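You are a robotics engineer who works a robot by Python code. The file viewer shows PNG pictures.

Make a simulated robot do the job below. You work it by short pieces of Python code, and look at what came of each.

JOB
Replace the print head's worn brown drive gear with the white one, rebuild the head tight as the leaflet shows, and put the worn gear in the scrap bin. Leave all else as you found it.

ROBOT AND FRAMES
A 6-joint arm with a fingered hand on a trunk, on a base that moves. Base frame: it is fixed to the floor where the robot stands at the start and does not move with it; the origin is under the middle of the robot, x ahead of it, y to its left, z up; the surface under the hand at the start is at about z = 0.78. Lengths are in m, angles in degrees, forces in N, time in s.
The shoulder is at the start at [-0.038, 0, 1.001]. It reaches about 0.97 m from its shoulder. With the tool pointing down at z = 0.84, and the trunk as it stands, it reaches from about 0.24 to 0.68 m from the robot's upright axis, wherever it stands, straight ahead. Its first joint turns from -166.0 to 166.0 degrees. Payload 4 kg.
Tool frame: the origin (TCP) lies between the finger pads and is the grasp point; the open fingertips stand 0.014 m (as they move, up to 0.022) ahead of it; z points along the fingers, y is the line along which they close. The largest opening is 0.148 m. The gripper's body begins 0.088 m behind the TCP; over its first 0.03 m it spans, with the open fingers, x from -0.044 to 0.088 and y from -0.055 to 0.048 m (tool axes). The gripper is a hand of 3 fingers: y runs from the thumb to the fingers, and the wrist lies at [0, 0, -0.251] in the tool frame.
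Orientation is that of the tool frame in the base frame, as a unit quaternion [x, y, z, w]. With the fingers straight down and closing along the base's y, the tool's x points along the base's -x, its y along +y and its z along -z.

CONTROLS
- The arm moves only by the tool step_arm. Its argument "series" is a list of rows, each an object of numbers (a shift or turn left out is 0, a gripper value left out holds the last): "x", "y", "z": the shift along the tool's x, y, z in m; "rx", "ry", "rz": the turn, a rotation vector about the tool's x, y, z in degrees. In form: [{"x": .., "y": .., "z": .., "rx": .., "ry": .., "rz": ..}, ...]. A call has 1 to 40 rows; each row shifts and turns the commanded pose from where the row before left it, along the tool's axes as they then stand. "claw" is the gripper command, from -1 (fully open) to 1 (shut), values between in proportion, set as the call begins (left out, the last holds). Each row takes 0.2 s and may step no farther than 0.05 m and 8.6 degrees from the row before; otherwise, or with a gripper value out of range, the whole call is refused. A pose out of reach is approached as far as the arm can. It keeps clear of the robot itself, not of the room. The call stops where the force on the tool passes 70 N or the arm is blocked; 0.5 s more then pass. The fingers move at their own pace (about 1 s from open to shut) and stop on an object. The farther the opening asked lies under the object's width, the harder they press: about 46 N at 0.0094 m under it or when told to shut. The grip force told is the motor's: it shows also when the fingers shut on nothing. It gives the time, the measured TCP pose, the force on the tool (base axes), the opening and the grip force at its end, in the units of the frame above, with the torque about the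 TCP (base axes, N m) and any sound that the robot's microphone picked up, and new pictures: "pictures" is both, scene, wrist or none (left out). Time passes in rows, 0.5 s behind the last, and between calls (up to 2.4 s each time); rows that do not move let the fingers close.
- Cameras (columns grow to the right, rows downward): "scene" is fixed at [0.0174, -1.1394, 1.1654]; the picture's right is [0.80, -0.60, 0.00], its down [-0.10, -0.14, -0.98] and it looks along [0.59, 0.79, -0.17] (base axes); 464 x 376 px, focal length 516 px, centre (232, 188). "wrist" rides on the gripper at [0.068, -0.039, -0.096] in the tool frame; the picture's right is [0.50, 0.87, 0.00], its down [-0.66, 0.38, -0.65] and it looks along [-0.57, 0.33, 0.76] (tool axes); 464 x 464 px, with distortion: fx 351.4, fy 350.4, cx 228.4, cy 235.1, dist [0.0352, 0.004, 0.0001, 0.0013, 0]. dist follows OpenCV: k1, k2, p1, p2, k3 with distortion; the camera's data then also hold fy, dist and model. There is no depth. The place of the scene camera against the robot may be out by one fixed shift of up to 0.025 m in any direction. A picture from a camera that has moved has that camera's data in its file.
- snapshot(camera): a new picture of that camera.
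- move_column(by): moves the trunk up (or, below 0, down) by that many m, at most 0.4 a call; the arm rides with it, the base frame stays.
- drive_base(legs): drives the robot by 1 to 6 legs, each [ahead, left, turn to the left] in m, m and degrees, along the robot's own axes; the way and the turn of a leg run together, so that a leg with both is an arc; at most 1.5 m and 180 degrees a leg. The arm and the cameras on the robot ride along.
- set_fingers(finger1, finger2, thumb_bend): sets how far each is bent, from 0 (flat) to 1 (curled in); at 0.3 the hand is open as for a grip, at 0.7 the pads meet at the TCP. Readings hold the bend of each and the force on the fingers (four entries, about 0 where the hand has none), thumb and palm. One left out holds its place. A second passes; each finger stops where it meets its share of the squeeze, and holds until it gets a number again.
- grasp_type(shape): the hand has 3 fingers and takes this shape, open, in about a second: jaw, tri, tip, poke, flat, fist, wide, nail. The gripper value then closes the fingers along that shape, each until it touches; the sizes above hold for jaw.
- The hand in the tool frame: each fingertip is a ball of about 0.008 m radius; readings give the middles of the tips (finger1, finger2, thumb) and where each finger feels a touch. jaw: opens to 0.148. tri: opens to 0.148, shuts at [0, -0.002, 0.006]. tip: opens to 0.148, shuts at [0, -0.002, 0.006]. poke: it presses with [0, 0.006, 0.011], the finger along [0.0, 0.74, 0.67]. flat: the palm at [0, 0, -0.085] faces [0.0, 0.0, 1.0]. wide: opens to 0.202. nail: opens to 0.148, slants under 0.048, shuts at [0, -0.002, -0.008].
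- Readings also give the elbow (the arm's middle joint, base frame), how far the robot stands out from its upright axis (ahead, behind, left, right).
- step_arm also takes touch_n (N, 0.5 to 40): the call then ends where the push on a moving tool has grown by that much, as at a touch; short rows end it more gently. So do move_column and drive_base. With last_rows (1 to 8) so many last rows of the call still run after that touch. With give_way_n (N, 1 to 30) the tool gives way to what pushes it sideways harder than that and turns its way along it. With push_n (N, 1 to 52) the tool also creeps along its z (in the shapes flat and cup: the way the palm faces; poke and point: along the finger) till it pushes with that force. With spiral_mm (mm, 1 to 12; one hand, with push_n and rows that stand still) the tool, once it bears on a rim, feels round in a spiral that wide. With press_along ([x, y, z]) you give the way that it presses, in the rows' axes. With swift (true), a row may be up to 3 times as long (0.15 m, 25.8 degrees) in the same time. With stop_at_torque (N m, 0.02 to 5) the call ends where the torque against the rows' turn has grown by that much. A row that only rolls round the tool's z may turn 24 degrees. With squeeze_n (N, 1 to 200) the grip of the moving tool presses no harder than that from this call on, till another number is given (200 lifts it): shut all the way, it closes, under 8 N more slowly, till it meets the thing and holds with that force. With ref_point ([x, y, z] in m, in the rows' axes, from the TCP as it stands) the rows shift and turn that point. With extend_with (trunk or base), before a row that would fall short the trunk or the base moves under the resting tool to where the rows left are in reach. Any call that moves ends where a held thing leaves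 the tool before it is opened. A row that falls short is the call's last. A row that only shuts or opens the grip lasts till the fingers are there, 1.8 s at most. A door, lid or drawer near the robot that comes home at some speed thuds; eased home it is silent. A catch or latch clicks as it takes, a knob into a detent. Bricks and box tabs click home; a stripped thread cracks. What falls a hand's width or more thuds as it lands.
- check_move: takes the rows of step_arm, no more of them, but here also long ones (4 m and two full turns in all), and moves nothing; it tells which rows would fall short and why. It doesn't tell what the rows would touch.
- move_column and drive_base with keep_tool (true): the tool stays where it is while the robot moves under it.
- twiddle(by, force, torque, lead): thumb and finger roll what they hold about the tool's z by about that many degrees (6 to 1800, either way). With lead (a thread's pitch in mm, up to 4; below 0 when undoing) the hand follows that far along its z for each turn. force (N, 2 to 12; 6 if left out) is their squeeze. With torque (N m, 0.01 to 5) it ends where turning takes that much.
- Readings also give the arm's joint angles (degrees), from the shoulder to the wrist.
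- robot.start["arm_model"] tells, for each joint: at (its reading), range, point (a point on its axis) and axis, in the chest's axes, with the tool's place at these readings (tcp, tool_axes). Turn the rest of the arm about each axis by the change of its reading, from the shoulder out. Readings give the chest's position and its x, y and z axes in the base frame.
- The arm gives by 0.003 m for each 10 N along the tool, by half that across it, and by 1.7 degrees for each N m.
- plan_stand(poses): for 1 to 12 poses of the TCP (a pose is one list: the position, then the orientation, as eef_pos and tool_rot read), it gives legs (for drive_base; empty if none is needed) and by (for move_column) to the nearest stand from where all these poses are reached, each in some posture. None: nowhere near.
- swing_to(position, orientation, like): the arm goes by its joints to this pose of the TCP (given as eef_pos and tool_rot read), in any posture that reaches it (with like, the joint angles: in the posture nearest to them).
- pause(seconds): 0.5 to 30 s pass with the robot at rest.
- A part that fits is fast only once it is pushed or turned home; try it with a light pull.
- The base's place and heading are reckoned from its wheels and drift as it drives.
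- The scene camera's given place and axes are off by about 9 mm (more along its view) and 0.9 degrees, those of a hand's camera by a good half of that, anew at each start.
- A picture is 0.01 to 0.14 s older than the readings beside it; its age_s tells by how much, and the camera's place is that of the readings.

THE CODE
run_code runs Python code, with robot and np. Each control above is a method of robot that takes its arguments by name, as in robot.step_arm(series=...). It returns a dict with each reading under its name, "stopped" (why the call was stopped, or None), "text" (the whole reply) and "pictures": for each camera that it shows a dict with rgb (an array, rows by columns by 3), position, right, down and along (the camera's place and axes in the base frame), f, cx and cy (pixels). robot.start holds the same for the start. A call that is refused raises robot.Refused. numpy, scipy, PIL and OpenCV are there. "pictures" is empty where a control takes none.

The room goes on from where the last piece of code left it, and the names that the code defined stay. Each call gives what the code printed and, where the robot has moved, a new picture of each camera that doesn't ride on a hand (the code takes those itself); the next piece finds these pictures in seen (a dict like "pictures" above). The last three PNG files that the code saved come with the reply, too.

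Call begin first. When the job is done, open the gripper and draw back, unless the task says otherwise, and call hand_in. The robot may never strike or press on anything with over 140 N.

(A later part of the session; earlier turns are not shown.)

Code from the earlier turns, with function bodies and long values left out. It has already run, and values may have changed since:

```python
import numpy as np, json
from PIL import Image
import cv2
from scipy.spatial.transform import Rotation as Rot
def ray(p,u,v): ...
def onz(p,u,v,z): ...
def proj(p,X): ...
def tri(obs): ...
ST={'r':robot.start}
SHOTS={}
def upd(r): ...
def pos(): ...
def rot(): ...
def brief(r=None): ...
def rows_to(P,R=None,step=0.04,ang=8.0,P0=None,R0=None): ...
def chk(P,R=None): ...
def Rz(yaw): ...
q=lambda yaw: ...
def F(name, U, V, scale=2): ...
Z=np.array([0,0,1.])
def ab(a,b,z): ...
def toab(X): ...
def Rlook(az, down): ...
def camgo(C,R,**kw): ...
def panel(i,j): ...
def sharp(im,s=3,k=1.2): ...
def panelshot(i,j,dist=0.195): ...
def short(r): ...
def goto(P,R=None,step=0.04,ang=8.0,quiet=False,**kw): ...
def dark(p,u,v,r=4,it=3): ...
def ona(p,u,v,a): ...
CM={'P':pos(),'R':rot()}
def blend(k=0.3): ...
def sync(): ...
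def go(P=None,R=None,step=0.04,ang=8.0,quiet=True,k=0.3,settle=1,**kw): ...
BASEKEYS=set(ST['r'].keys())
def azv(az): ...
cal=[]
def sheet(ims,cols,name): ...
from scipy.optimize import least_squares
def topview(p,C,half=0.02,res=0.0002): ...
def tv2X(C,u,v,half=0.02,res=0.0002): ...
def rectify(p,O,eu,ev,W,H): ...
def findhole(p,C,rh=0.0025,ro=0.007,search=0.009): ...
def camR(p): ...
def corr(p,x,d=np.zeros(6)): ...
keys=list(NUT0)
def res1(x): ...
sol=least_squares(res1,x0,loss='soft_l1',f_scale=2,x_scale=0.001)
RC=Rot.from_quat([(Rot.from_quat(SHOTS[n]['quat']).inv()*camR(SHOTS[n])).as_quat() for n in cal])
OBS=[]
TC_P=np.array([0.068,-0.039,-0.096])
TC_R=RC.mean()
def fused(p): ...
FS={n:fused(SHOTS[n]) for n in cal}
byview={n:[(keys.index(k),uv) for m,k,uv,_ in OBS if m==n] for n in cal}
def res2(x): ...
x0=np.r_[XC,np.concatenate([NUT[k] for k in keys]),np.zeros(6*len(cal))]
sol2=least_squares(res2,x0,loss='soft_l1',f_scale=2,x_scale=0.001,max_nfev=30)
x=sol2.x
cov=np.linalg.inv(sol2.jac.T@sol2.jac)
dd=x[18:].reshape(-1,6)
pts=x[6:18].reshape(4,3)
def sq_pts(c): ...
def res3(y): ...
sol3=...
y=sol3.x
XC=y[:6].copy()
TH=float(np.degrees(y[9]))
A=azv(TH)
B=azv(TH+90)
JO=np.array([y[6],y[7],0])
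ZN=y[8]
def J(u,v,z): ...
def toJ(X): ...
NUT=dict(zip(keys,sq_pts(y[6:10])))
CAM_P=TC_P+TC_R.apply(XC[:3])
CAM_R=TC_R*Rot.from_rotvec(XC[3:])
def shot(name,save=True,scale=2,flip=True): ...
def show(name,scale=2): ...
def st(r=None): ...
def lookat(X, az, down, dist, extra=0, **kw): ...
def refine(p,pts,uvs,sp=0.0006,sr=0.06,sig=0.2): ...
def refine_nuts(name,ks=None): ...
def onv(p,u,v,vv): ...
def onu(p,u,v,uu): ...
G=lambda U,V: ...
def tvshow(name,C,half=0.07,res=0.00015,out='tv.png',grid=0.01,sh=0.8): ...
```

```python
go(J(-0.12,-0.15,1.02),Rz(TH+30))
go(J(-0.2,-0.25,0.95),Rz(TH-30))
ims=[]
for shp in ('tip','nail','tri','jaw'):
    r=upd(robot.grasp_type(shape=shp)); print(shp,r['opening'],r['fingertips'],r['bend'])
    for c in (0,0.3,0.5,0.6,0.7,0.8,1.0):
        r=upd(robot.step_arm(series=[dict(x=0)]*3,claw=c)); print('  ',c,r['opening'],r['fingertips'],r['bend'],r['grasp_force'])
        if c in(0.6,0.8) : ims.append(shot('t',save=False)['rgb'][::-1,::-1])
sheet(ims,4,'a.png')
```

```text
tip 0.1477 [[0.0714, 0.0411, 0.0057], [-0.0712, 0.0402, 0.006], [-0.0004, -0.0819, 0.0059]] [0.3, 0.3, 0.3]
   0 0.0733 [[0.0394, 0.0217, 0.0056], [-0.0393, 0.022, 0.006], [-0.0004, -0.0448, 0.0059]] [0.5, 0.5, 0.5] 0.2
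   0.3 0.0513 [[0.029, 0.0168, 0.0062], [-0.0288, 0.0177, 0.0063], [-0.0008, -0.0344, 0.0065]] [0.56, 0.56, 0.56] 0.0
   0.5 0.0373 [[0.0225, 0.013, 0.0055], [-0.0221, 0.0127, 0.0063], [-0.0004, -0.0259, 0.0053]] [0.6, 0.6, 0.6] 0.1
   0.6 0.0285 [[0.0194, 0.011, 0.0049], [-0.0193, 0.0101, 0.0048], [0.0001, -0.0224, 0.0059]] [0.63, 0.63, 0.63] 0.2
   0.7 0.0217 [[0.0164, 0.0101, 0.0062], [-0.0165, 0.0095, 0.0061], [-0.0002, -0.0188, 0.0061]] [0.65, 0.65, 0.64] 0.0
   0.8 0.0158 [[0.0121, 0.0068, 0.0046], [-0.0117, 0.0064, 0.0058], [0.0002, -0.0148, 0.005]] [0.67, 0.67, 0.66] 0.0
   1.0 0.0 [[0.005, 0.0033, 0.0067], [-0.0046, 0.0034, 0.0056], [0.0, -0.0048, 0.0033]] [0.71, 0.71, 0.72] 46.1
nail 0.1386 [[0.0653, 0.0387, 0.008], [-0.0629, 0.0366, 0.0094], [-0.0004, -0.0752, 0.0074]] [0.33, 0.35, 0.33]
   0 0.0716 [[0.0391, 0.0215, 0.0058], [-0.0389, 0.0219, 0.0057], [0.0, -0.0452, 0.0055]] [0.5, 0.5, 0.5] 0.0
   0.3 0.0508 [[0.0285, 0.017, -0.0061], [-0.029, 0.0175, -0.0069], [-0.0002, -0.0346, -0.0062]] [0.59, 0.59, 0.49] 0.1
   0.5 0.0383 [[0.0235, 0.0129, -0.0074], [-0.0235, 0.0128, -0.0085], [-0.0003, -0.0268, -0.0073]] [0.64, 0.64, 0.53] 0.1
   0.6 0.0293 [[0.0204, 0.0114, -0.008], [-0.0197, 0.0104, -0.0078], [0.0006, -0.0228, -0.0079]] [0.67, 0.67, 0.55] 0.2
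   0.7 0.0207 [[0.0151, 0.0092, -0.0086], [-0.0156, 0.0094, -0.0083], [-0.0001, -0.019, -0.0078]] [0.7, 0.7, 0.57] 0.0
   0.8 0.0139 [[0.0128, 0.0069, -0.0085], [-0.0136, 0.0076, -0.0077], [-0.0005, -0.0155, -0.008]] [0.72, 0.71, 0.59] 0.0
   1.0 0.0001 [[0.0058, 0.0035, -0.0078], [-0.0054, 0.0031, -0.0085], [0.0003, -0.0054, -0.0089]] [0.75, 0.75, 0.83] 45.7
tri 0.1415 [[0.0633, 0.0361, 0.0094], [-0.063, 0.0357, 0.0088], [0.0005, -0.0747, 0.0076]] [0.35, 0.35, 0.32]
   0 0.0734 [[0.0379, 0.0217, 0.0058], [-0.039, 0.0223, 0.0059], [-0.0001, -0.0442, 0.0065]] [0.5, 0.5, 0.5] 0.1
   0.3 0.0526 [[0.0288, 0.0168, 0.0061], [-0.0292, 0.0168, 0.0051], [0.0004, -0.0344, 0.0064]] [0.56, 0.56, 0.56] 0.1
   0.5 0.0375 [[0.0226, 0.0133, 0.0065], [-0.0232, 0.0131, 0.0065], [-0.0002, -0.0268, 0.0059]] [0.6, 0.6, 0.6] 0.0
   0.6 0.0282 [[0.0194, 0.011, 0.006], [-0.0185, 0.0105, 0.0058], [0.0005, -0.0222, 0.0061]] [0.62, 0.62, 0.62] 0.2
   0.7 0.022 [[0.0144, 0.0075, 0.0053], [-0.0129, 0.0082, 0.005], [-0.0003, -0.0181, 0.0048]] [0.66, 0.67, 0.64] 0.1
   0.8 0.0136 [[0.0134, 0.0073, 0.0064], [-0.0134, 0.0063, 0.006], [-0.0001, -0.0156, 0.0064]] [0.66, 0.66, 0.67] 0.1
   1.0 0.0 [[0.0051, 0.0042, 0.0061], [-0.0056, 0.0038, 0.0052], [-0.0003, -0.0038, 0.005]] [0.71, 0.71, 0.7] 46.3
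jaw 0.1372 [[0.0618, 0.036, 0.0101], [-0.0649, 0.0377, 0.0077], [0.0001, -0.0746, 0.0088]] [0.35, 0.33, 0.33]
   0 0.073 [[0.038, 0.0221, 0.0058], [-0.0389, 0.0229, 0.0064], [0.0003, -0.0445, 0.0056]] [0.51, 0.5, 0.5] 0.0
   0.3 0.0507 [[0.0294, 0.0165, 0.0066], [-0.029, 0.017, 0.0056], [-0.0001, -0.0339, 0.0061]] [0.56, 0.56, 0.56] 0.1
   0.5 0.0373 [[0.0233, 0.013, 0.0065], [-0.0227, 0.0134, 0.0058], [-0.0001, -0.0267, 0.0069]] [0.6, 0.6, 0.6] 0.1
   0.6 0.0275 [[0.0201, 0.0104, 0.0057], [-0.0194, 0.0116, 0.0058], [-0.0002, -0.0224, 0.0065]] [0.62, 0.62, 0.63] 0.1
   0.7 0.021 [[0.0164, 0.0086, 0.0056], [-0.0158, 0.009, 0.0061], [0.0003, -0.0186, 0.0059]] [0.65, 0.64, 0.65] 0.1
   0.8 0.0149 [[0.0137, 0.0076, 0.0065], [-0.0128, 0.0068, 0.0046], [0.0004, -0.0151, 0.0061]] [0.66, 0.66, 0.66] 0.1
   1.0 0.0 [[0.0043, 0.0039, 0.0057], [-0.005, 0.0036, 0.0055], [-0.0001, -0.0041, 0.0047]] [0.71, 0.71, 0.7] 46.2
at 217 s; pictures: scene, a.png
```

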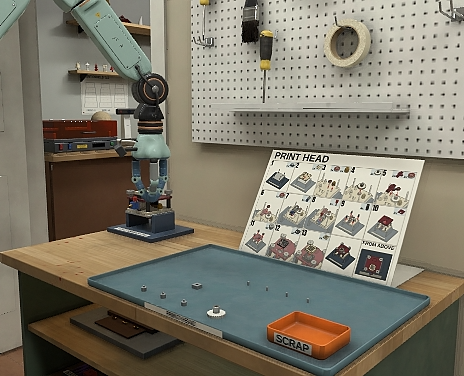

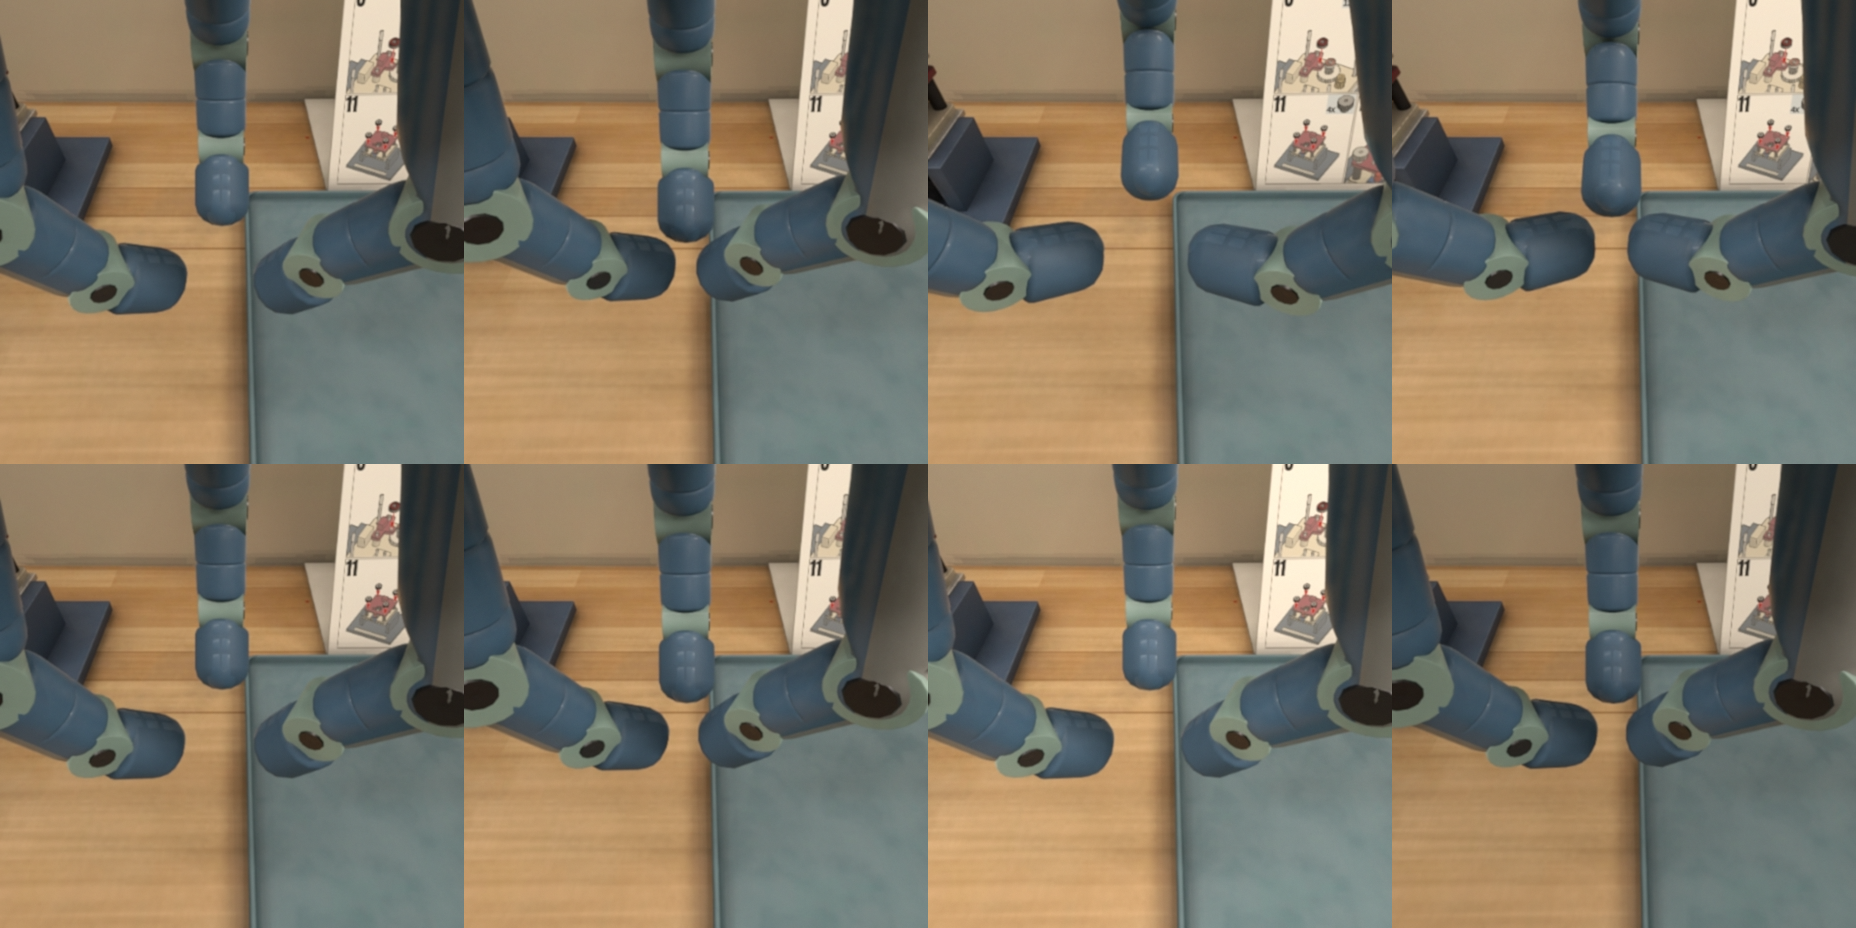

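```python
import time
def Rj(phi): return Rz(TH+phi-30)
def phi_of(R):
    d=R.apply([-0.866,0.5,0]); return np.degrees(np.arctan2(d@B,d@A))
def claw(w): return float(np.clip(1-w/0.074,-1,1))
def boxd(P,c,h,r=0.0):
    d=np.abs(P-np.array(c))-(np.array(h)-r); return np.linalg.norm(np.maximum(d,0),axis=-1)+np.minimum(d.max(-1),0)-r
NJ=dict(FL=(-40,40),FR=(-40,-40),BL=(40,40),BR=(40,-40))
for k,c in NJ.items():
    out=[]
    for ph in range(-60,61,5):
        P_=np.array([[c[0]+22*np.cos(np.radians(ph+d)),c[1]+22*np.sin(np.radians(ph+d))] for d in (0,120,240)])
        out.append((ph,round(float(min(boxd(P_,(-21.7,0),(20,20),3).min(),boxd(P_,(28.3,0),(8.3,12.3),1).min())-8),1)))
    print(k,out)
t0=time.time()
r=upd(robot.grasp_type(shape='tip'))
go(J(-0.05,-0.10,0.98),Rj(15),claw=claw(0.032))
go(J(0.04,-0.04,0.945),Rj(15),settle=2); st()
print(time.time()-t0)
shot('h0');
def tcp_of(p):
    R=camR(p)*CAM_R.inv(); return p['position']-R.apply(CAM_P),R
refine_nuts('h0',['BR']); print(toJ(tcp_of(SHOTS['h0'])[0])*1000)
```

```text
FL [(-60, -7.1), (-55, -6.0), (-50, -4.9), (-45, -3.6), (-40, -2.1), (-35, -0.6), (-30, 1.0), (-25, 2.7), (-20, 4.5), (-15, 6.3), (-10, 5.6), (-5, 3.8), (0, 1.9), (5, 0.0), (10, -1.9), (15, -3.8), (20, -5.7), (25, -7.6), (30, -9.4), (35, -9.9), (40, -9.7), (45, -9.3), (50, -8.7), (55, -7.9), (60, -7.1)]
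FR [(-60, -7.1), (-55, -7.9), (-50, -8.7), (-45, -9.3), (-40, -9.7), (-35, -9.9), (-30, -9.4), (-25, -7.6), (-20, -5.7), (-15, -3.8), (-10, -1.9), (-5, 0.0), (0, 1.9), (5, 3.8), (10, 5.6), (15, 6.3), (20, 4.5), (25, 2.7), (30, 1.0), (35, -0.6), (40, -2.1), (45, -3.6), (50, -4.9), (55, -6.0), (60, -7.1)]
BL [(-60, 9.2), (-55, 11.1), (-50, 13.0), (-45, 14.1), (-40, 12.2), (-35, 10.4), (-30, 8.7), (-25, 7.1), (-20, 5.6), (-15, 4.1), (-10, 2.8), (-5, 1.7), (0, 0.6), (5, -0.2), (10, -1.0), (15, -1.6), (20, -1.9), (25, -1.8), (30, -1.0), (35, 0.3), (40, 1.8), (45, 3.5), (50, 5.4), (55, 7.3), (60, 9.2)]
BR [(-60, 9.2), (-55, 7.3), (-50, 5.4), (-45, 3.5), (-40, 1.8), (-35, 0.3), (-30, -1.0), (-25, -1.8), (-20, -1.9), (-15, -1.6), (-10, -1.0), (-5, -0.2), (0, 0.6), (5, 1.7), (10, 2.8), (15, 4.1), (20, 5.6), (25, 7.1), (30, 8.7), (35, 10.4), (40, 12.2), (45, 14.1), (50, 13.0), (55, 11.1), (60, 9.2)]
t 221.7 J [ 39.3 -39.7 943.6] F [-0.1  0.8  0.5] T [-0.02, 0.02, -0.03] open 0.0307 gf 0.1 ff [0.0, 0.1, 0.0, 0.1, 0.1, 0.0] j7 -70.7 {'mean force': [0.45, 0.07, 0.38]}
6.758796215057373
h0 1 [-0.52  0.15 -0.21] 0.1
[ 39.4243 -38.8859 943.1946]
at 222 s; pictures: scene, h0.png
```

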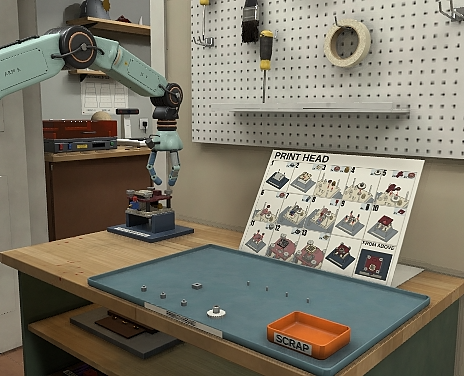

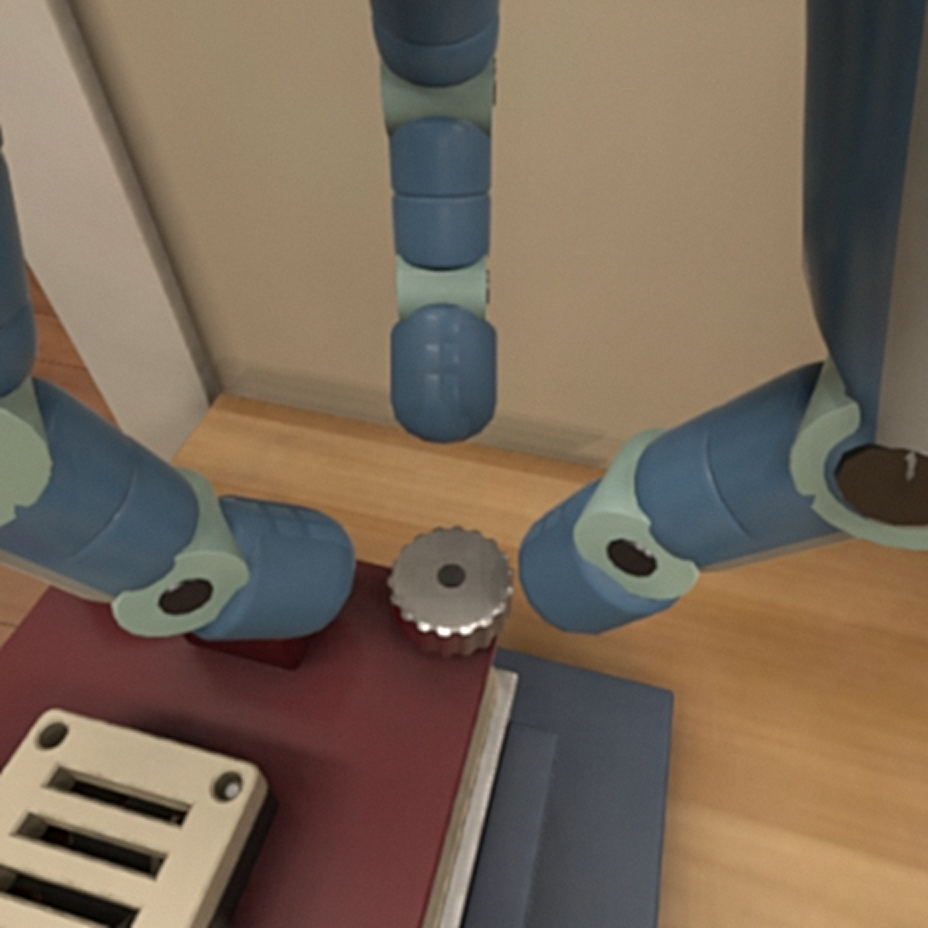

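```python
def overlay(name,circles=(),pts=(),lines=(),scale=3,out='ov.png',crop=None,sh=0.8):
    p=SHOTS[name]
    im=cv2.resize(np.ascontiguousarray(p['rgb'][::-1,::-1]),None,fx=scale,fy=scale,interpolation=cv2.INTER_CUBIC); im=sharp(im,scale*1.2,sh).copy()
    T=lambda X:((463-proj(p,X)+0.5)*scale-0.5)
    th=np.linspace(0,2*np.pi,37)[:-1]
    for c in circles:
        C,r_=c[0],c[1]; n=c[2] if len(c)>2 else Z
        e1=np.cross(n,[0.3,0.9,0.1]);e1/=np.linalg.norm(e1);e2=np.cross(n,e1)
        for uv in T(C+r_*(np.outer(np.cos(th),e1)+np.outer(np.sin(th),e2))): cv2.circle(im,tuple(int(round(t)) for t in uv),1,(0,255,0),-1)
    for X in pts: cv2.drawMarker(im,tuple(int(round(t)) for t in T(X)[0]),(255,0,255),cv2.MARKER_CROSS,9,1)
    for L in lines: cv2.polylines(im,[np.round(T(np.array(L))).astype(np.int32)],False,(255,255,0),1)
    if crop is not None:
        c=T(crop[0])[0].astype(int); h=crop[1]; x0=int(np.clip(c[0]-h,0,464*scale-2*h)); y0=int(np.clip(c[1]-h,0,464*scale-2*h)); im=im[y0:y0+2*h,x0:x0+2*h]
    if out: Image.fromarray(im).save(out)
    return im
def tipcircles(name):
    p=SHOTS[name];T,R=tcp_of(p);out=[]
    for t in p['r']['fingertips']:
        X=T+R.apply(t); n=X-p['position']; out.append((X,0.008,n/np.linalg.norm(n)))
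    return out
overlay('h0',tipcircles('h0')+[(NUT['BR'],0.012)],pts=[c[0] for c in tipcircles('h0')]);
```

```text
at 222 s; pictures: ov.png
```

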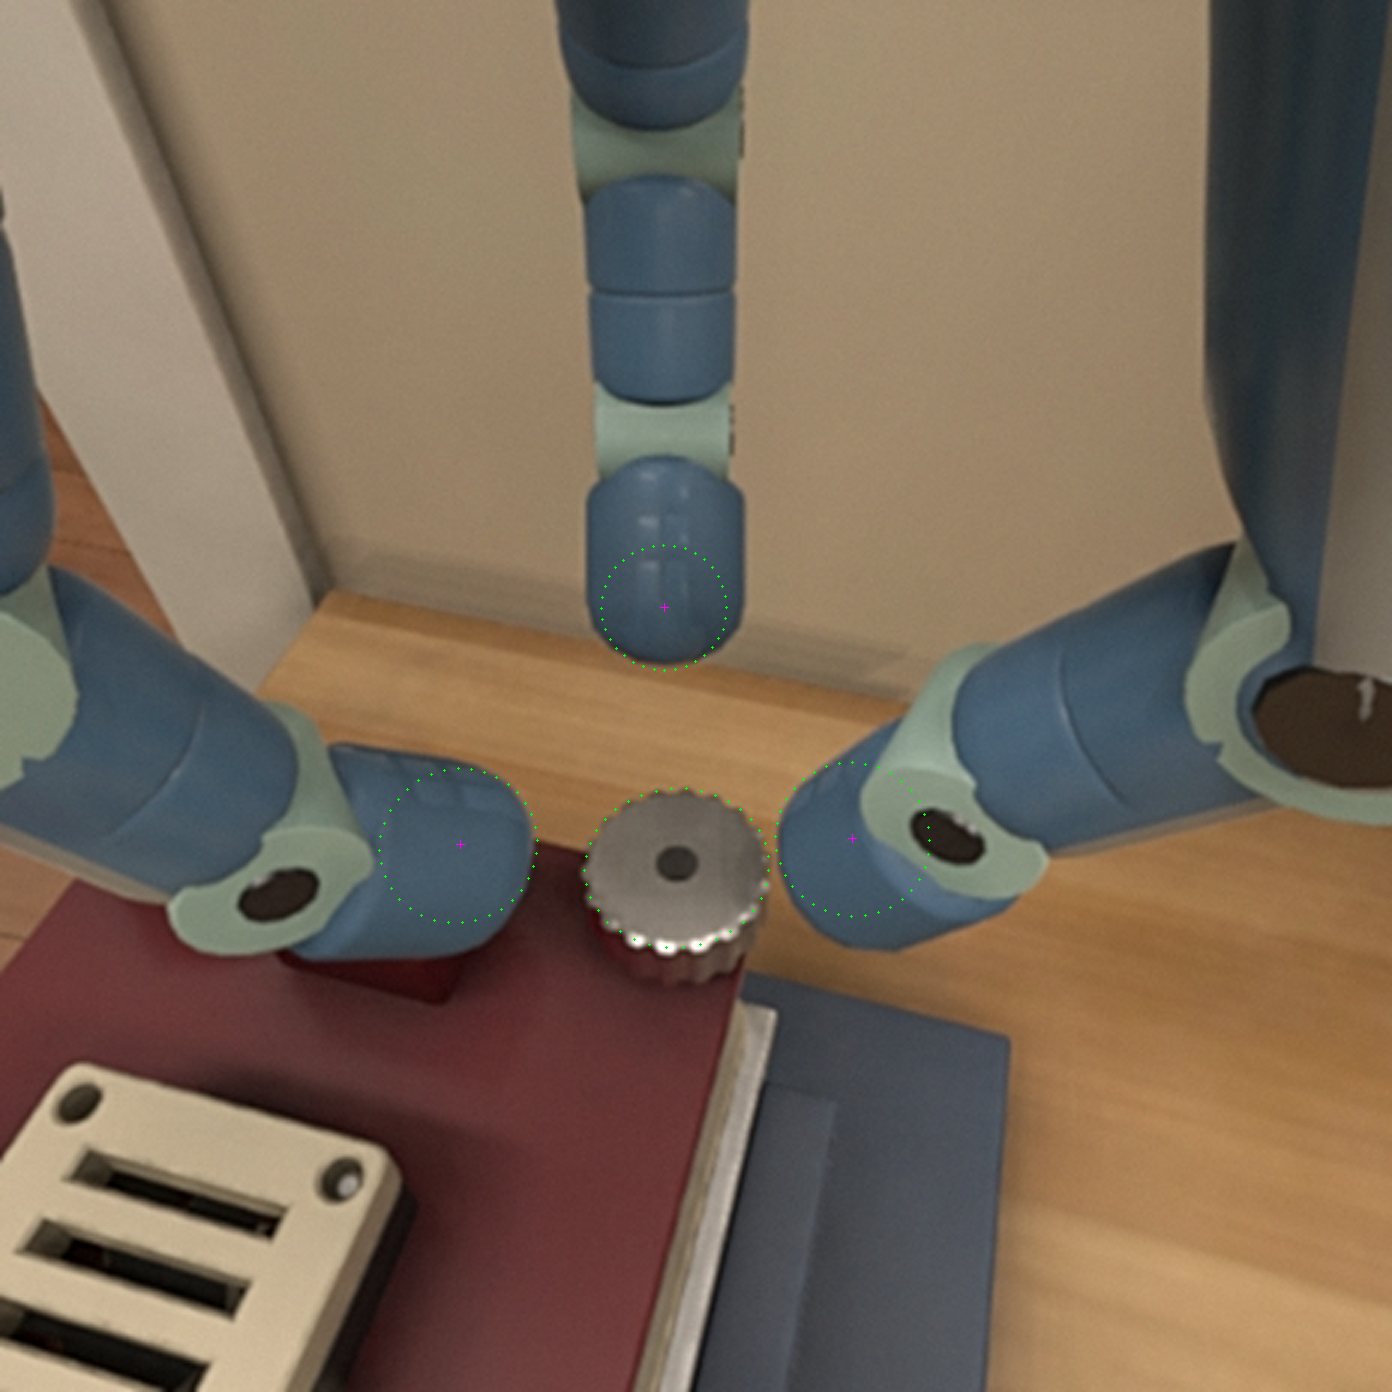

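```python
def nutfix(k,name='t',zn=None,search=0.004):
    p=shot(name,save=False); C=NUT[k].copy()
    if zn is not None: C[2]=zn
    uv,s_=findhole(p,C,search=search)
    if uv is None: return None
    X=onz(p,uv[0],uv[1],C[2]); T,R=tcp_of(p)
    return toab(T-X)   # TCP relative to nut top, in jig axes
def mf(r=None):
    r=r or ST['r']; return toab(np.array(r.get('mean force',r['ft_force'])))
def hold(n=3,**kw): return upd(robot.step_arm(series=[dict(x=0.0)]*n,**kw))
def tipc(r=None):
    r=r or ST['r']; t=np.array(r['fingertips'])
    Am=np.c_[2*t[:,:2],np.ones(3)]; c=np.linalg.solve(Am,(t[:,:2]**2).sum(1)); return c[:2],np.sqrt(c[2]+c[0]**2+c[1]**2)
go(J(0.04,-0.04,0.930),Rj(20),settle=2); print(nutfix('BR')*1000); st()
go(J(0.04,-0.04,0.914),step=0.004,touch_n=4,settle=2); print(nutfix('BR')*1000); st()
r=hold(6,claw=1,squeeze_n=10); st(); print(nutfix('BR','h1')*1000, tipc()); print(r['text']); show('h1')
```

```text
[-0.5998  1.082  16.6134]
t 222.3 J [ 38.2 -38.4 928.9] F [-0.8 -0.3 -0.2] T [-0.03, 0.0, 0.04] open 0.0307 gf 0.2 ff [0.0, 0.0, 0.0, 0.0, 0.1, 0.0] j7 -75.5 {'mean force': [0.06, -0.02, 0.07]}
[ 0.3538 -0.1934  2.6002]
t 223.7 J [ 41.2 -39.3 914.7] F [ 0.3  1.2 -0.6] T [0.01, 0.01, 0.01] open 0.0307 gf 0.1 ff [0.0, 0.0, 0.1, 0.1, 0.1, 0.1] j7 -75.6 {'mean force': [0.17, -0.21, -0.27]}
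t 226.0 J [ 41.  -39.6 914.3] F [-1.  -0.8 -0.7] T [-0.01, 0.0, 0.03] open 0.0199 gf 9.5 ff [7.6, 7.6, 0.1, 0.1, 8.9, 0.0] j7 -75.5 {'mean force': [-0.35, -0.69, 0.1], 'touch': [[0.0112, 0.007, 0.0062], [-0.0105, 0.0057, 0.0061], [-0.0008, -0.012, 0.0067]]}
[ 0.3995 -0.3714  2.231 ] (array([0.0007, 0.0002]), np.float64(0.01685170347618201))
time: 226.0
eef_pos: [0.8049, 0.1882, 0.9143]
tool_rot: [-0.012, 1.0, -0.001, -0.001]
ft_force: [-0.8, -1.0, -0.7]
mean force: [-0.35, -0.69, 0.1]
wrist_torque: [-0.01, 0.0, 0.03]
opening: 0.0199
grasp_force: 9.5
shape: tip
bend: [0.65, 0.65, 0.65]
finger forces: [7.6, 7.6, 0.1, 0.1, 8.9, 0.0]
fingertips: [[0.015, 0.0091, 0.006], [-0.0145, 0.0076, 0.0058], [0.0002, -0.0166, 0.006]]
touch: [[0.0112, 0.007, 0.0062], [-0.0105, 0.0057, 0.0061], [-0.0008, -0.012, 0.0067]]
joint angles: [-4.1, 57.4, 0.0, 53.1, -0.5, 63.7, -75.5]
elbow: [0.492, 0.0991, 1.2869]
joints allow a turn about the tool's z of: [240.0, -90.0]
trunk travel left (down, up): [-0.297, 0.02]
robot x, y, heading: [0.168, 0.0126, 11.8]
stands out: [0.719, 0.26, 0.354, 0.26]
chest position: [0.1227, -0.0015, 1.1526]
chest axes: [[0.9742, 0.2009, -0.1033], [-0.2019, 0.9794, 0.0001], [0.1012, 0.0208, 0.9947]]
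stops so far: 1
at 226 s; pictures: scene, h1.png
```

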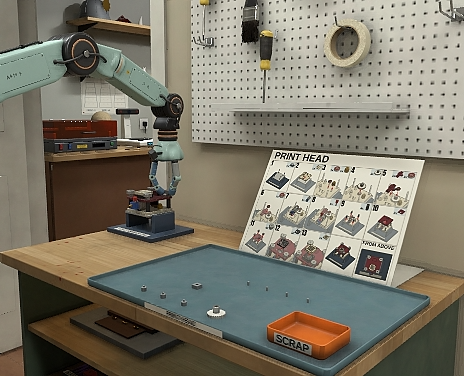

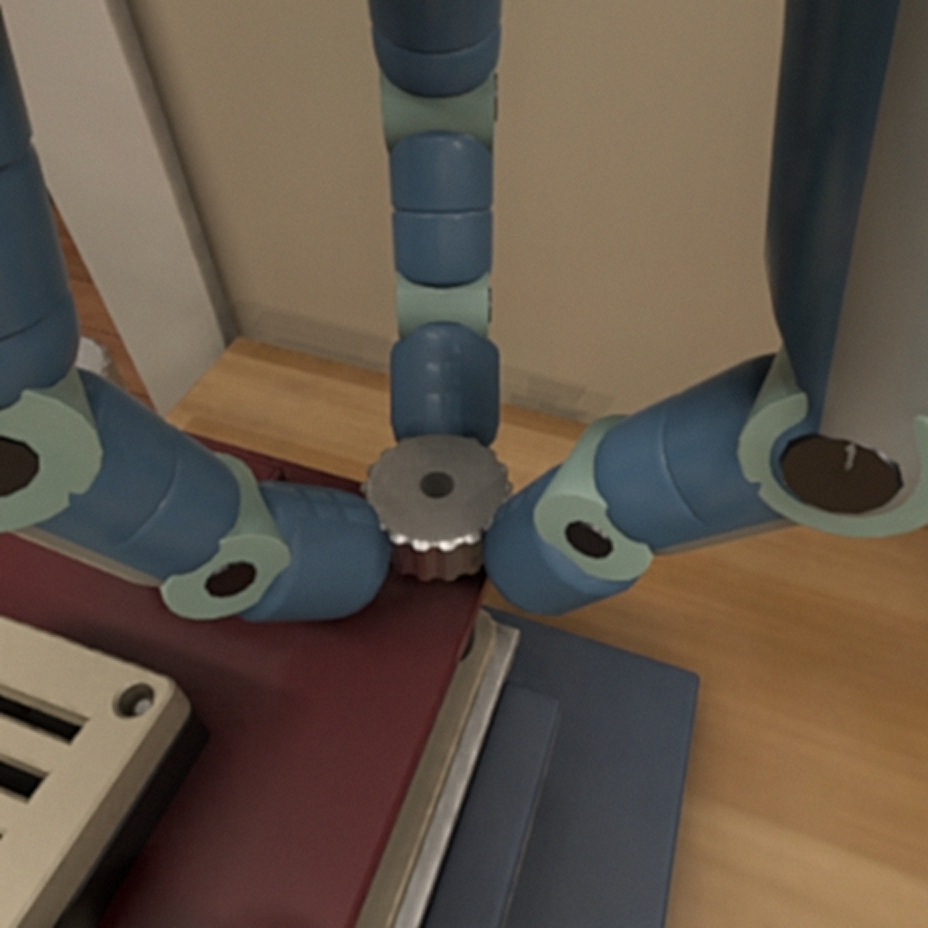

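```python
def meanTF(n=4):
    T=[];Fm=[]
    for _ in range(n):
        r=upd(robot.pause(seconds=0.5)); T.append(r['wrist_torque']); Fm.append(r.get('mean force',r['ft_force']))
    return toab(np.mean(T,0)),toab(np.mean(Fm,0))
def knurl(name,k,zn=None,show_=False,C=None):
    p=SHOTS[name]; C=NUT[k].copy() if C is None else C.copy()
    if zn is not None: C[2]=zn
    uv,s_=findhole(p,C,search=0.004); X=onz(p,uv[0],uv[1],C[2])
    th=np.radians(np.arange(0,360,1.0)); g=cv2.cvtColor(p['rgb'],cv2.COLOR_RGB2GRAY).astype(np.float32)
    prof=0
    for r_ in (0.0112,0.0116,0.012):
        P_=X+r_*(np.outer(np.cos(th),A)+np.outer(np.sin(th),B)); uv=proj(p,P_).astype(np.float32)
        prof=prof+cv2.remap(g,uv[None,:,0],uv[None,:,1],cv2.INTER_CUBIC)[0]
    from scipy.ndimage import gaussian_filter1d as gf
    hp=prof-gf(prof,8,mode='wrap'); hp/=np.sqrt(gf(hp**2,15,mode='wrap'))+3
    ft=np.fft.rfft(hp)/180
    if show_: print(np.abs(ft[14:26]).round(2))
    return ft
ft=knurl('h0','BR',show_=True); ft=knurl('h1','BR',show_=True)
r=hold(4,claw=1,squeeze_n=30); st(); print(meanTF())
ph=20
for d in (1,1,1,1,2,2,2,2):
    ph+=d; go(R=Rj(ph),k=0); T,Fm=meanTF(3); shot('t',save=False); ft=knurl('t','BR'); n=np.argmax(np.abs(ft[14:26]))+14
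    print(ph,round(phi_of(rot()),1),T.round(3),Fm.round(1),'nut',n,round(-np.degrees(np.angle(ft[n]))/n,1),{k:v for k,v in ST['r'].items() if k not in BASEKEYS and k not in('touch','mean force')})
```

```text
[0.29 0.1  0.5  0.47 0.15 0.74 0.08 0.1  0.2  0.08 0.12 0.07]
[0.17 0.4  0.17 0.29 0.27 0.1  0.41 0.16 0.14 0.26 0.18 0.23]
t 227.0 J [ 40.  -41.  913.6] F [-1.6 -2.3 -0.1] T [-0.02, 0.0, 0.0] open 0.0199 gf 29.4 ff [27.5, 25.8, 0.0, 0.1, 27.9, 0.0] j7 -75.6 {'mean force': [-1.04, -2.21, 0.07], 'touch': [[0.0108, 0.0073, 0.0051], [-0.0112, 0.0057, 0.0047], [-0.0011, -0.0105, 0.0052]]}
(array([ 0.0069,  0.0088, -0.07  ]), array([-1.3784, -2.9071, -0.0275]))
21 20.9 [-0.015  0.01  -0.127] [-0.2 -3.5 -0.3] nut 23 7.3 {}
22 21.8 [ 0.006  0.012 -0.087] [-0.6 -4.   0. ] nut 14 -7.2 {}
23 23.2 [ 0.015  0.007 -0.093] [-1.3 -3.6  0. ] nut 14 -7.5 {}
24 24.1 [ 0.     0.017 -0.073] [-1.2 -3.7  0. ] nut 14 -8.3 {}
26 26.0 [-0.044  0.016 -0.097] [-1.4 -3.7  0.2] nut 14 -6.2 {}
28 27.9 [-0.034  0.017 -0.113] [-0.6 -3.7 -0.1] nut 14 -3.7 {}
30 29.8 [-0.033  0.02  -0.127] [-0.4 -3.6 -0. ] nut 14 0.5 {}
32 32.1 [-0.031 -0.004 -0.113] [-0.5 -3.5 -0.1] nut 14 2.1 {}
at 246 s; pictures: scene
```

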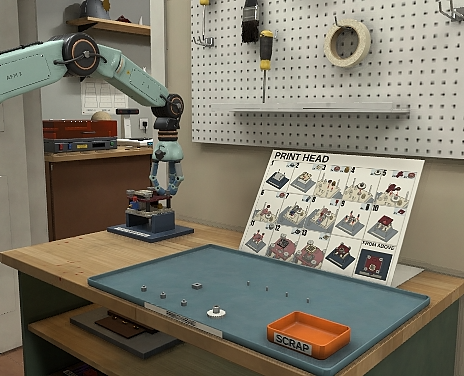

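```python
ims=[tvshow('h1',NUT['BR'],0.016,0.00008,None),tvshow('t',NUT['BR'],0.016,0.00008,None)]
for d in (4,4,5,5,5,5,5,5):
    ph+=d; go(R=Rj(ph),k=0); T,Fm=meanTF(3); shot('t',save=False)
    print(ph,round(phi_of(rot()),1),T.round(3),Fm.round(1),{k:v for k,v in ST['r'].items() if k not in BASEKEYS and k not in('touch','mean force')})
    if ph in (36,40,45,70): ims.append(tvshow('t',NUT['BR'],0.016,0.00008,None))
sheet(ims,3,'a.png'); st()
```

```text
36 35.9 [-0.03   0.003 -0.1  ] [-0.8 -3.5 -0.2] {}
40 40.1 [-0.028  0.013 -0.08 ] [-0.8 -3.5 -0. ] {}
45 44.9 [-0.003  0.001 -0.093] [-0.4 -3.4  0.1] {}
50 49.8 [-0.022 -0.006 -0.083] [ 0.8 -2.4 -0. ] {}
55 55.1 [-0.041 -0.019 -0.09 ] [ 2.  -2.3 -0.1] {}
60 60.2 [-0.041 -0.015 -0.077] [ 1.4 -2.3 -0.1] {}
65 64.7 [-0.041  0.002 -0.093] [ 1.6 -2.1 -0.3] {}
70 69.8 [-0.05   0.004 -0.047] [ 0.9 -2.6 -0.1] {}
t 264.4 J [ 41.  -40.4 913.5] F [ 1.1 -1.9  1.1] T [-0.05, 0.03, -0.03] open 0.0192 gf 30.1 ff [32.9, 29.9, 0.0, 0.1, 19.4, 0.0] j7 -125.4 {'mean force': [1.52, -2.55, -0.06], 'touch': [[0.0108, 0.0074, 0.0046], [-0.0097, 0.0067, 0.0048], [-0.0003, -0.0107, 0.005]]}
at 265 s; pictures: scene, a.png
```

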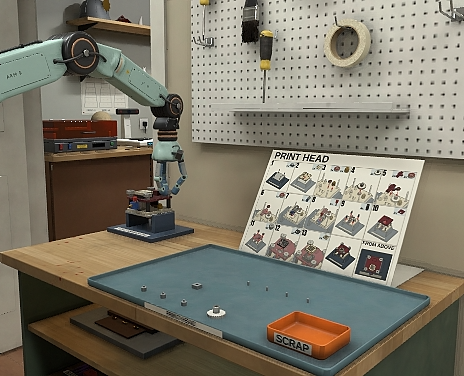

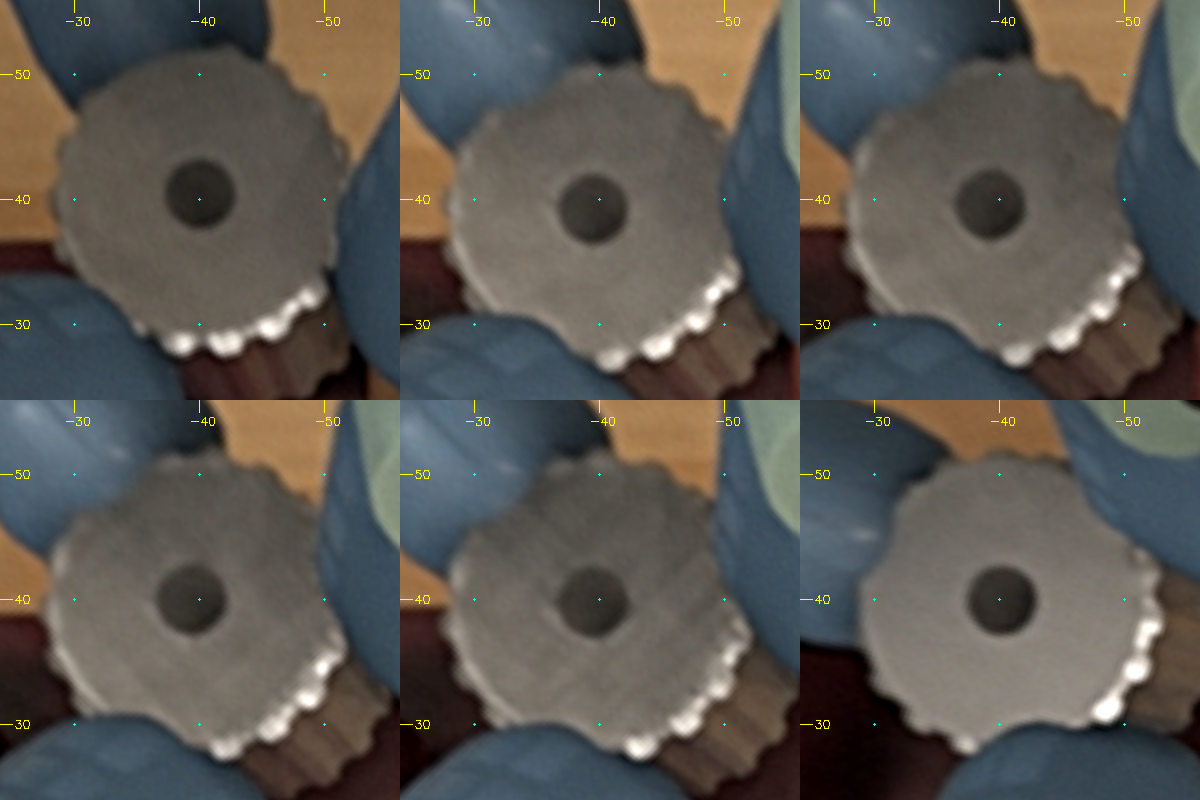

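```python
def extras(r=None):
    r=r or ST['r']; return {k:v for k,v in r.items() if k not in BASEKEYS and k not in('touch','mean force')}
def roll_rows(dphi,per=20):
    n=int(np.ceil(abs(dphi)/per-1e-9)); return [dict(rz=-dphi/n)]*n
def raw(rows,**kw):
    r=upd(robot.step_arm(series=rows,**kw))
    if r['stopped'] or short(r): sync(); print('STOP',r['stopped'],short(r))
    else:
        for w in rows:
            CM['P']=CM['P']+CM['R'].apply([w.get('x',0),w.get('y',0),w.get('z',0)])
            CM['R']=CM['R']*Rot.from_rotvec(np.radians([w.get('rx',0),w.get('ry',0),w.get('rz',0)]))
    if extras(r): print('   !!',extras(r))
    return r
STILL=[dict(x=0.0)]
def undo_stroke(k,ph0,ph1,zn,wopen=0.030,sq=20,pull=0.0015,dz=0.002):
    c=NJ[k]
    raw(STILL,claw=claw(wopen))
    go(J(c[0]/1000,c[1]/1000,zn+dz),Rj(ph0),ang=8,settle=1)
    p=shot('u',save=False); C=J(c[0]/1000,c[1]/1000,zn); uv,_=findhole(p,C,search=0.004)
    zest=np.nan
    if uv is not None:
        o,d=ray(p,*uv); h=d[:2]/np.linalg.norm(d[:2]); zest=o[2]+d[2]*((C-o)[:2]@h)/np.linalg.norm(d[:2])
    raw(STILL,claw=1,squeeze_n=sq)
    r=raw(roll_rows(ph1-ph0)+STILL*2); T=r['wrist_torque'][2]; F0=mf(r); op=r['opening']
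    Fp=np.nan
    if pull:
        r=raw([dict(z=-pull)]+STILL*3); Fp=mf(r)[2]; raw([dict(z=pull)])
    print(f"{k} zest {zest*1000:.1f} Tz {T:.2f} F {F0.round(1)} open {op} pull {Fp:.1f}")
    return zest,Fp
zn=ZN; tot=50
for i in range(6):
    ze,Fp=undo_stroke('BR',15,75,zn); tot+=60
    if Fp>-1.5: print('free?');break
print(tot); st(); shot('h1')
```

```text
BR zest 911.8 Tz -0.01 F [ 1.2 -0.4  0.1] open 0.0202 pull -2.4
BR zest 913.0 Tz -0.02 F [ 1.6 -2.2 -0.2] open 0.0229 pull -1.6
BR zest 913.8 Tz 0.01 F [-2.7 -1.2 -0. ] open 0.0219 pull -1.8
BR zest 914.1 Tz -0.07 F [ 0.2 -0.5 -0.3] open 0.0187 pull -2.6
BR zest 913.8 Tz 0.00 F [ 0.9 -1.   0.3] open 0.0216 pull -3.1
BR zest 911.8 Tz -0.04 F [-1.2 -0.6 -0.3] open 0.0232 pull -2.8
410
t 308.5 J [ 39.2 -41.1 912.3] F [-2.4 -0.3 -0.4] T [-0.03, 0.03, -0.05] open 0.0232 gf 20.3 ff [16.5, 17.1, 0.0, 0.0, 15.8, 0.0] j7 -130.9 {'touch': [[0.0098, 0.0056, 0.0046], [-0.0115, 0.0049, 0.0056], [-0.0004, -0.0132, 0.0051]]}
at 309 s; pictures: scene, h1.png
```

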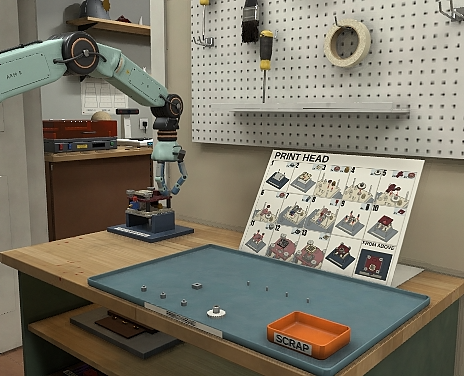

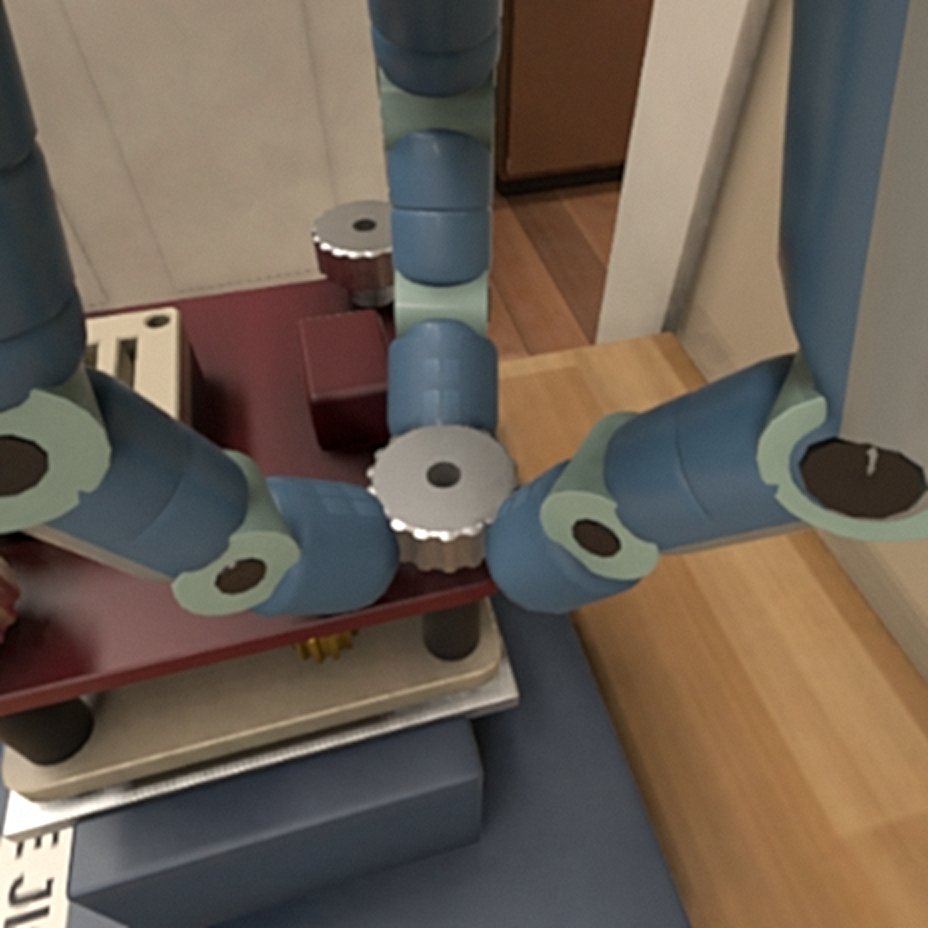

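```python
for i in range(14):
    zn=ZN+0.001*tot/360
    ze,Fp=undo_stroke('BR',15,75,zn,pull=0.002); tot+=60
    if Fp>-1.2: print('free?');break
print(tot); st(); shot('h1')
```

```text
BR zest 913.2 Tz -0.01 F [ 0.4 -0.1 -0.1] open 0.023 pull -4.3
BR zest 913.5 Tz 0.00 F [ 2.  -3.  -0.2] open 0.0192 pull -3.3
BR zest 912.4 Tz 0.00 F [-0.6 -1.  -0. ] open 0.0203 pull -4.5
BR zest 913.3 Tz -0.04 F [-0.2 -0.2  0. ] open 0.0203 pull -2.4
BR zest 912.1 Tz -0.02 F [ 0.8 -0.2  0.2] open 0.0211 pull -4.1
BR zest 914.0 Tz -0.03 F [-1.3 -0.6 -2.7] open 0.0228 pull -6.7
BR zest 913.1 Tz 0.00 F [-0.9  0.5 -3. ] open 0.0209 pull -5.0
BR zest 912.4 Tz -0.02 F [ 0.3 -0.6  0.2] open 0.0199 pull -2.6
BR zest 914.8 Tz -0.02 F [-0.3 -0.5 -0. ] open 0.0194 pull -4.5
BR zest 913.1 Tz 0.03 F [0.3 0.6 0. ] open 0.0204 pull -4.5
BR zest 912.5 Tz -0.02 F [-0.5 -0.5  0.1] open 0.0209 pull -2.9
BR zest 913.7 Tz -0.03 F [-1.1  1.   0.6] open 0.0223 pull -3.0
BR zest 915.4 Tz -0.01 F [-0.2  1.7 -2.2] open 0.0203 pull -6.2
BR zest 916.2 Tz -0.05 F [0.3 0.1 0.1] open 0.0221 pull -3.8
1250
t 415.5 J [ 40.2 -39.6 917.5] F [-0.1 -0.5 -0.6] T [0.01, -0.01, -0.08] open 0.0221 gf 20.3 ff [18.9, 18.4, 0.0, 0.1, 15.0, 0.1] j7 -130.7 {'touch': [[0.0105, 0.0071, 0.0053], [-0.0116, 0.0064, 0.005], [0.0003, -0.0107, 0.0035]]}
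at 415 s; pictures: scene, h1.png
```

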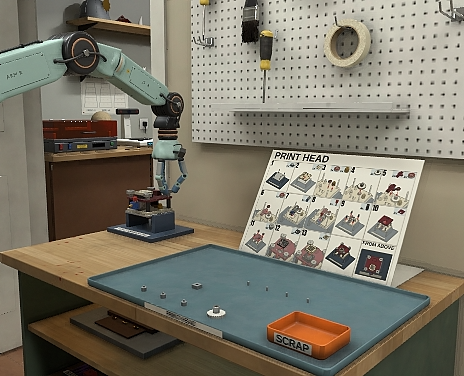

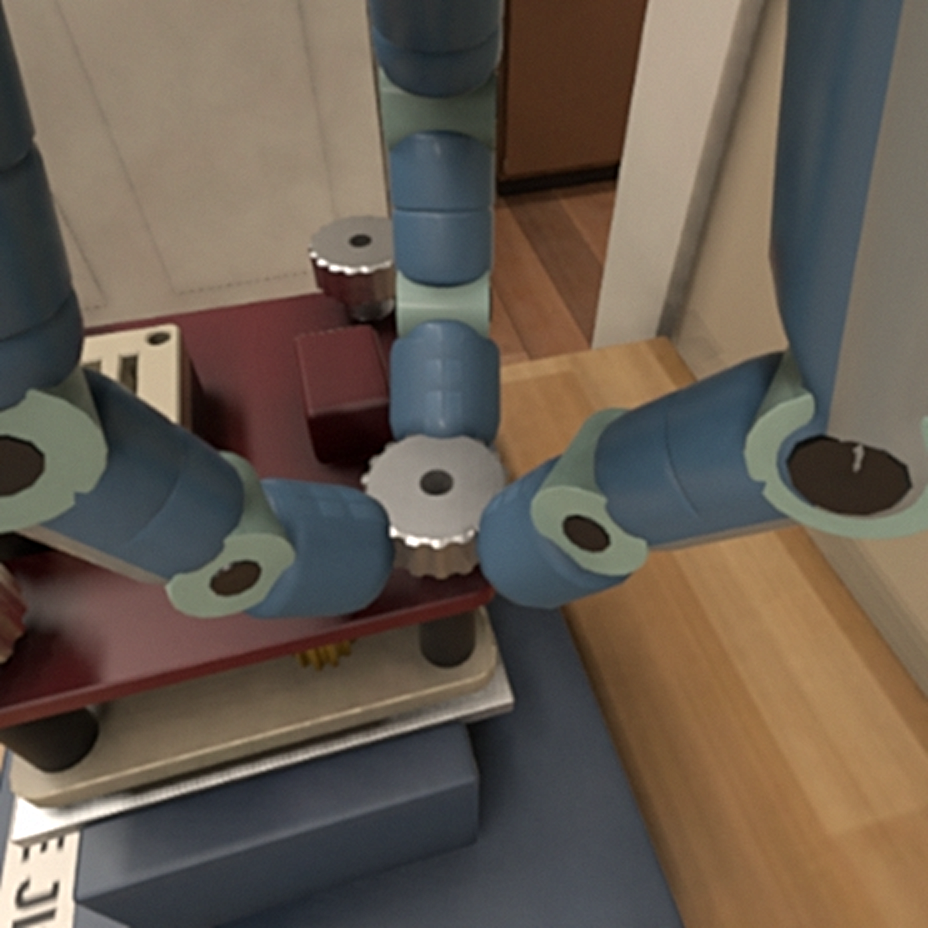

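```python
def nutheight(name,k,zg,refs):
    refine_nuts(name,refs); p=SHOTS[name]; C=NUT[k].copy(); C[2]=zg
    uv,_=findhole(p,C,search=0.005); o,d=ray(p,*uv); h=d[:2]/np.linalg.norm(d[:2])
    z_=o[2]+d[2]*((C-o)[:2]@h)/np.linalg.norm(d[:2]); return z_, toJ(onz(p,*uv,z_))*1000
raw(STILL,claw=claw(0.032))
go(J(0.04,-0.04,0.96),step=0.02)
go(J(0.0,-0.02,0.965),Rj(60),claw=-1,settle=3); shot('m'); print(nutheight('m','BR',0.915,['FL','FR','BL']))
```

```text
m 3 [-0.31  0.09  0.13] 0.5
(np.float64(0.9147818200994774), array([ 40.0427, -40.0677, 914.7818]))
at 420 s; pictures: scene, m.png
```

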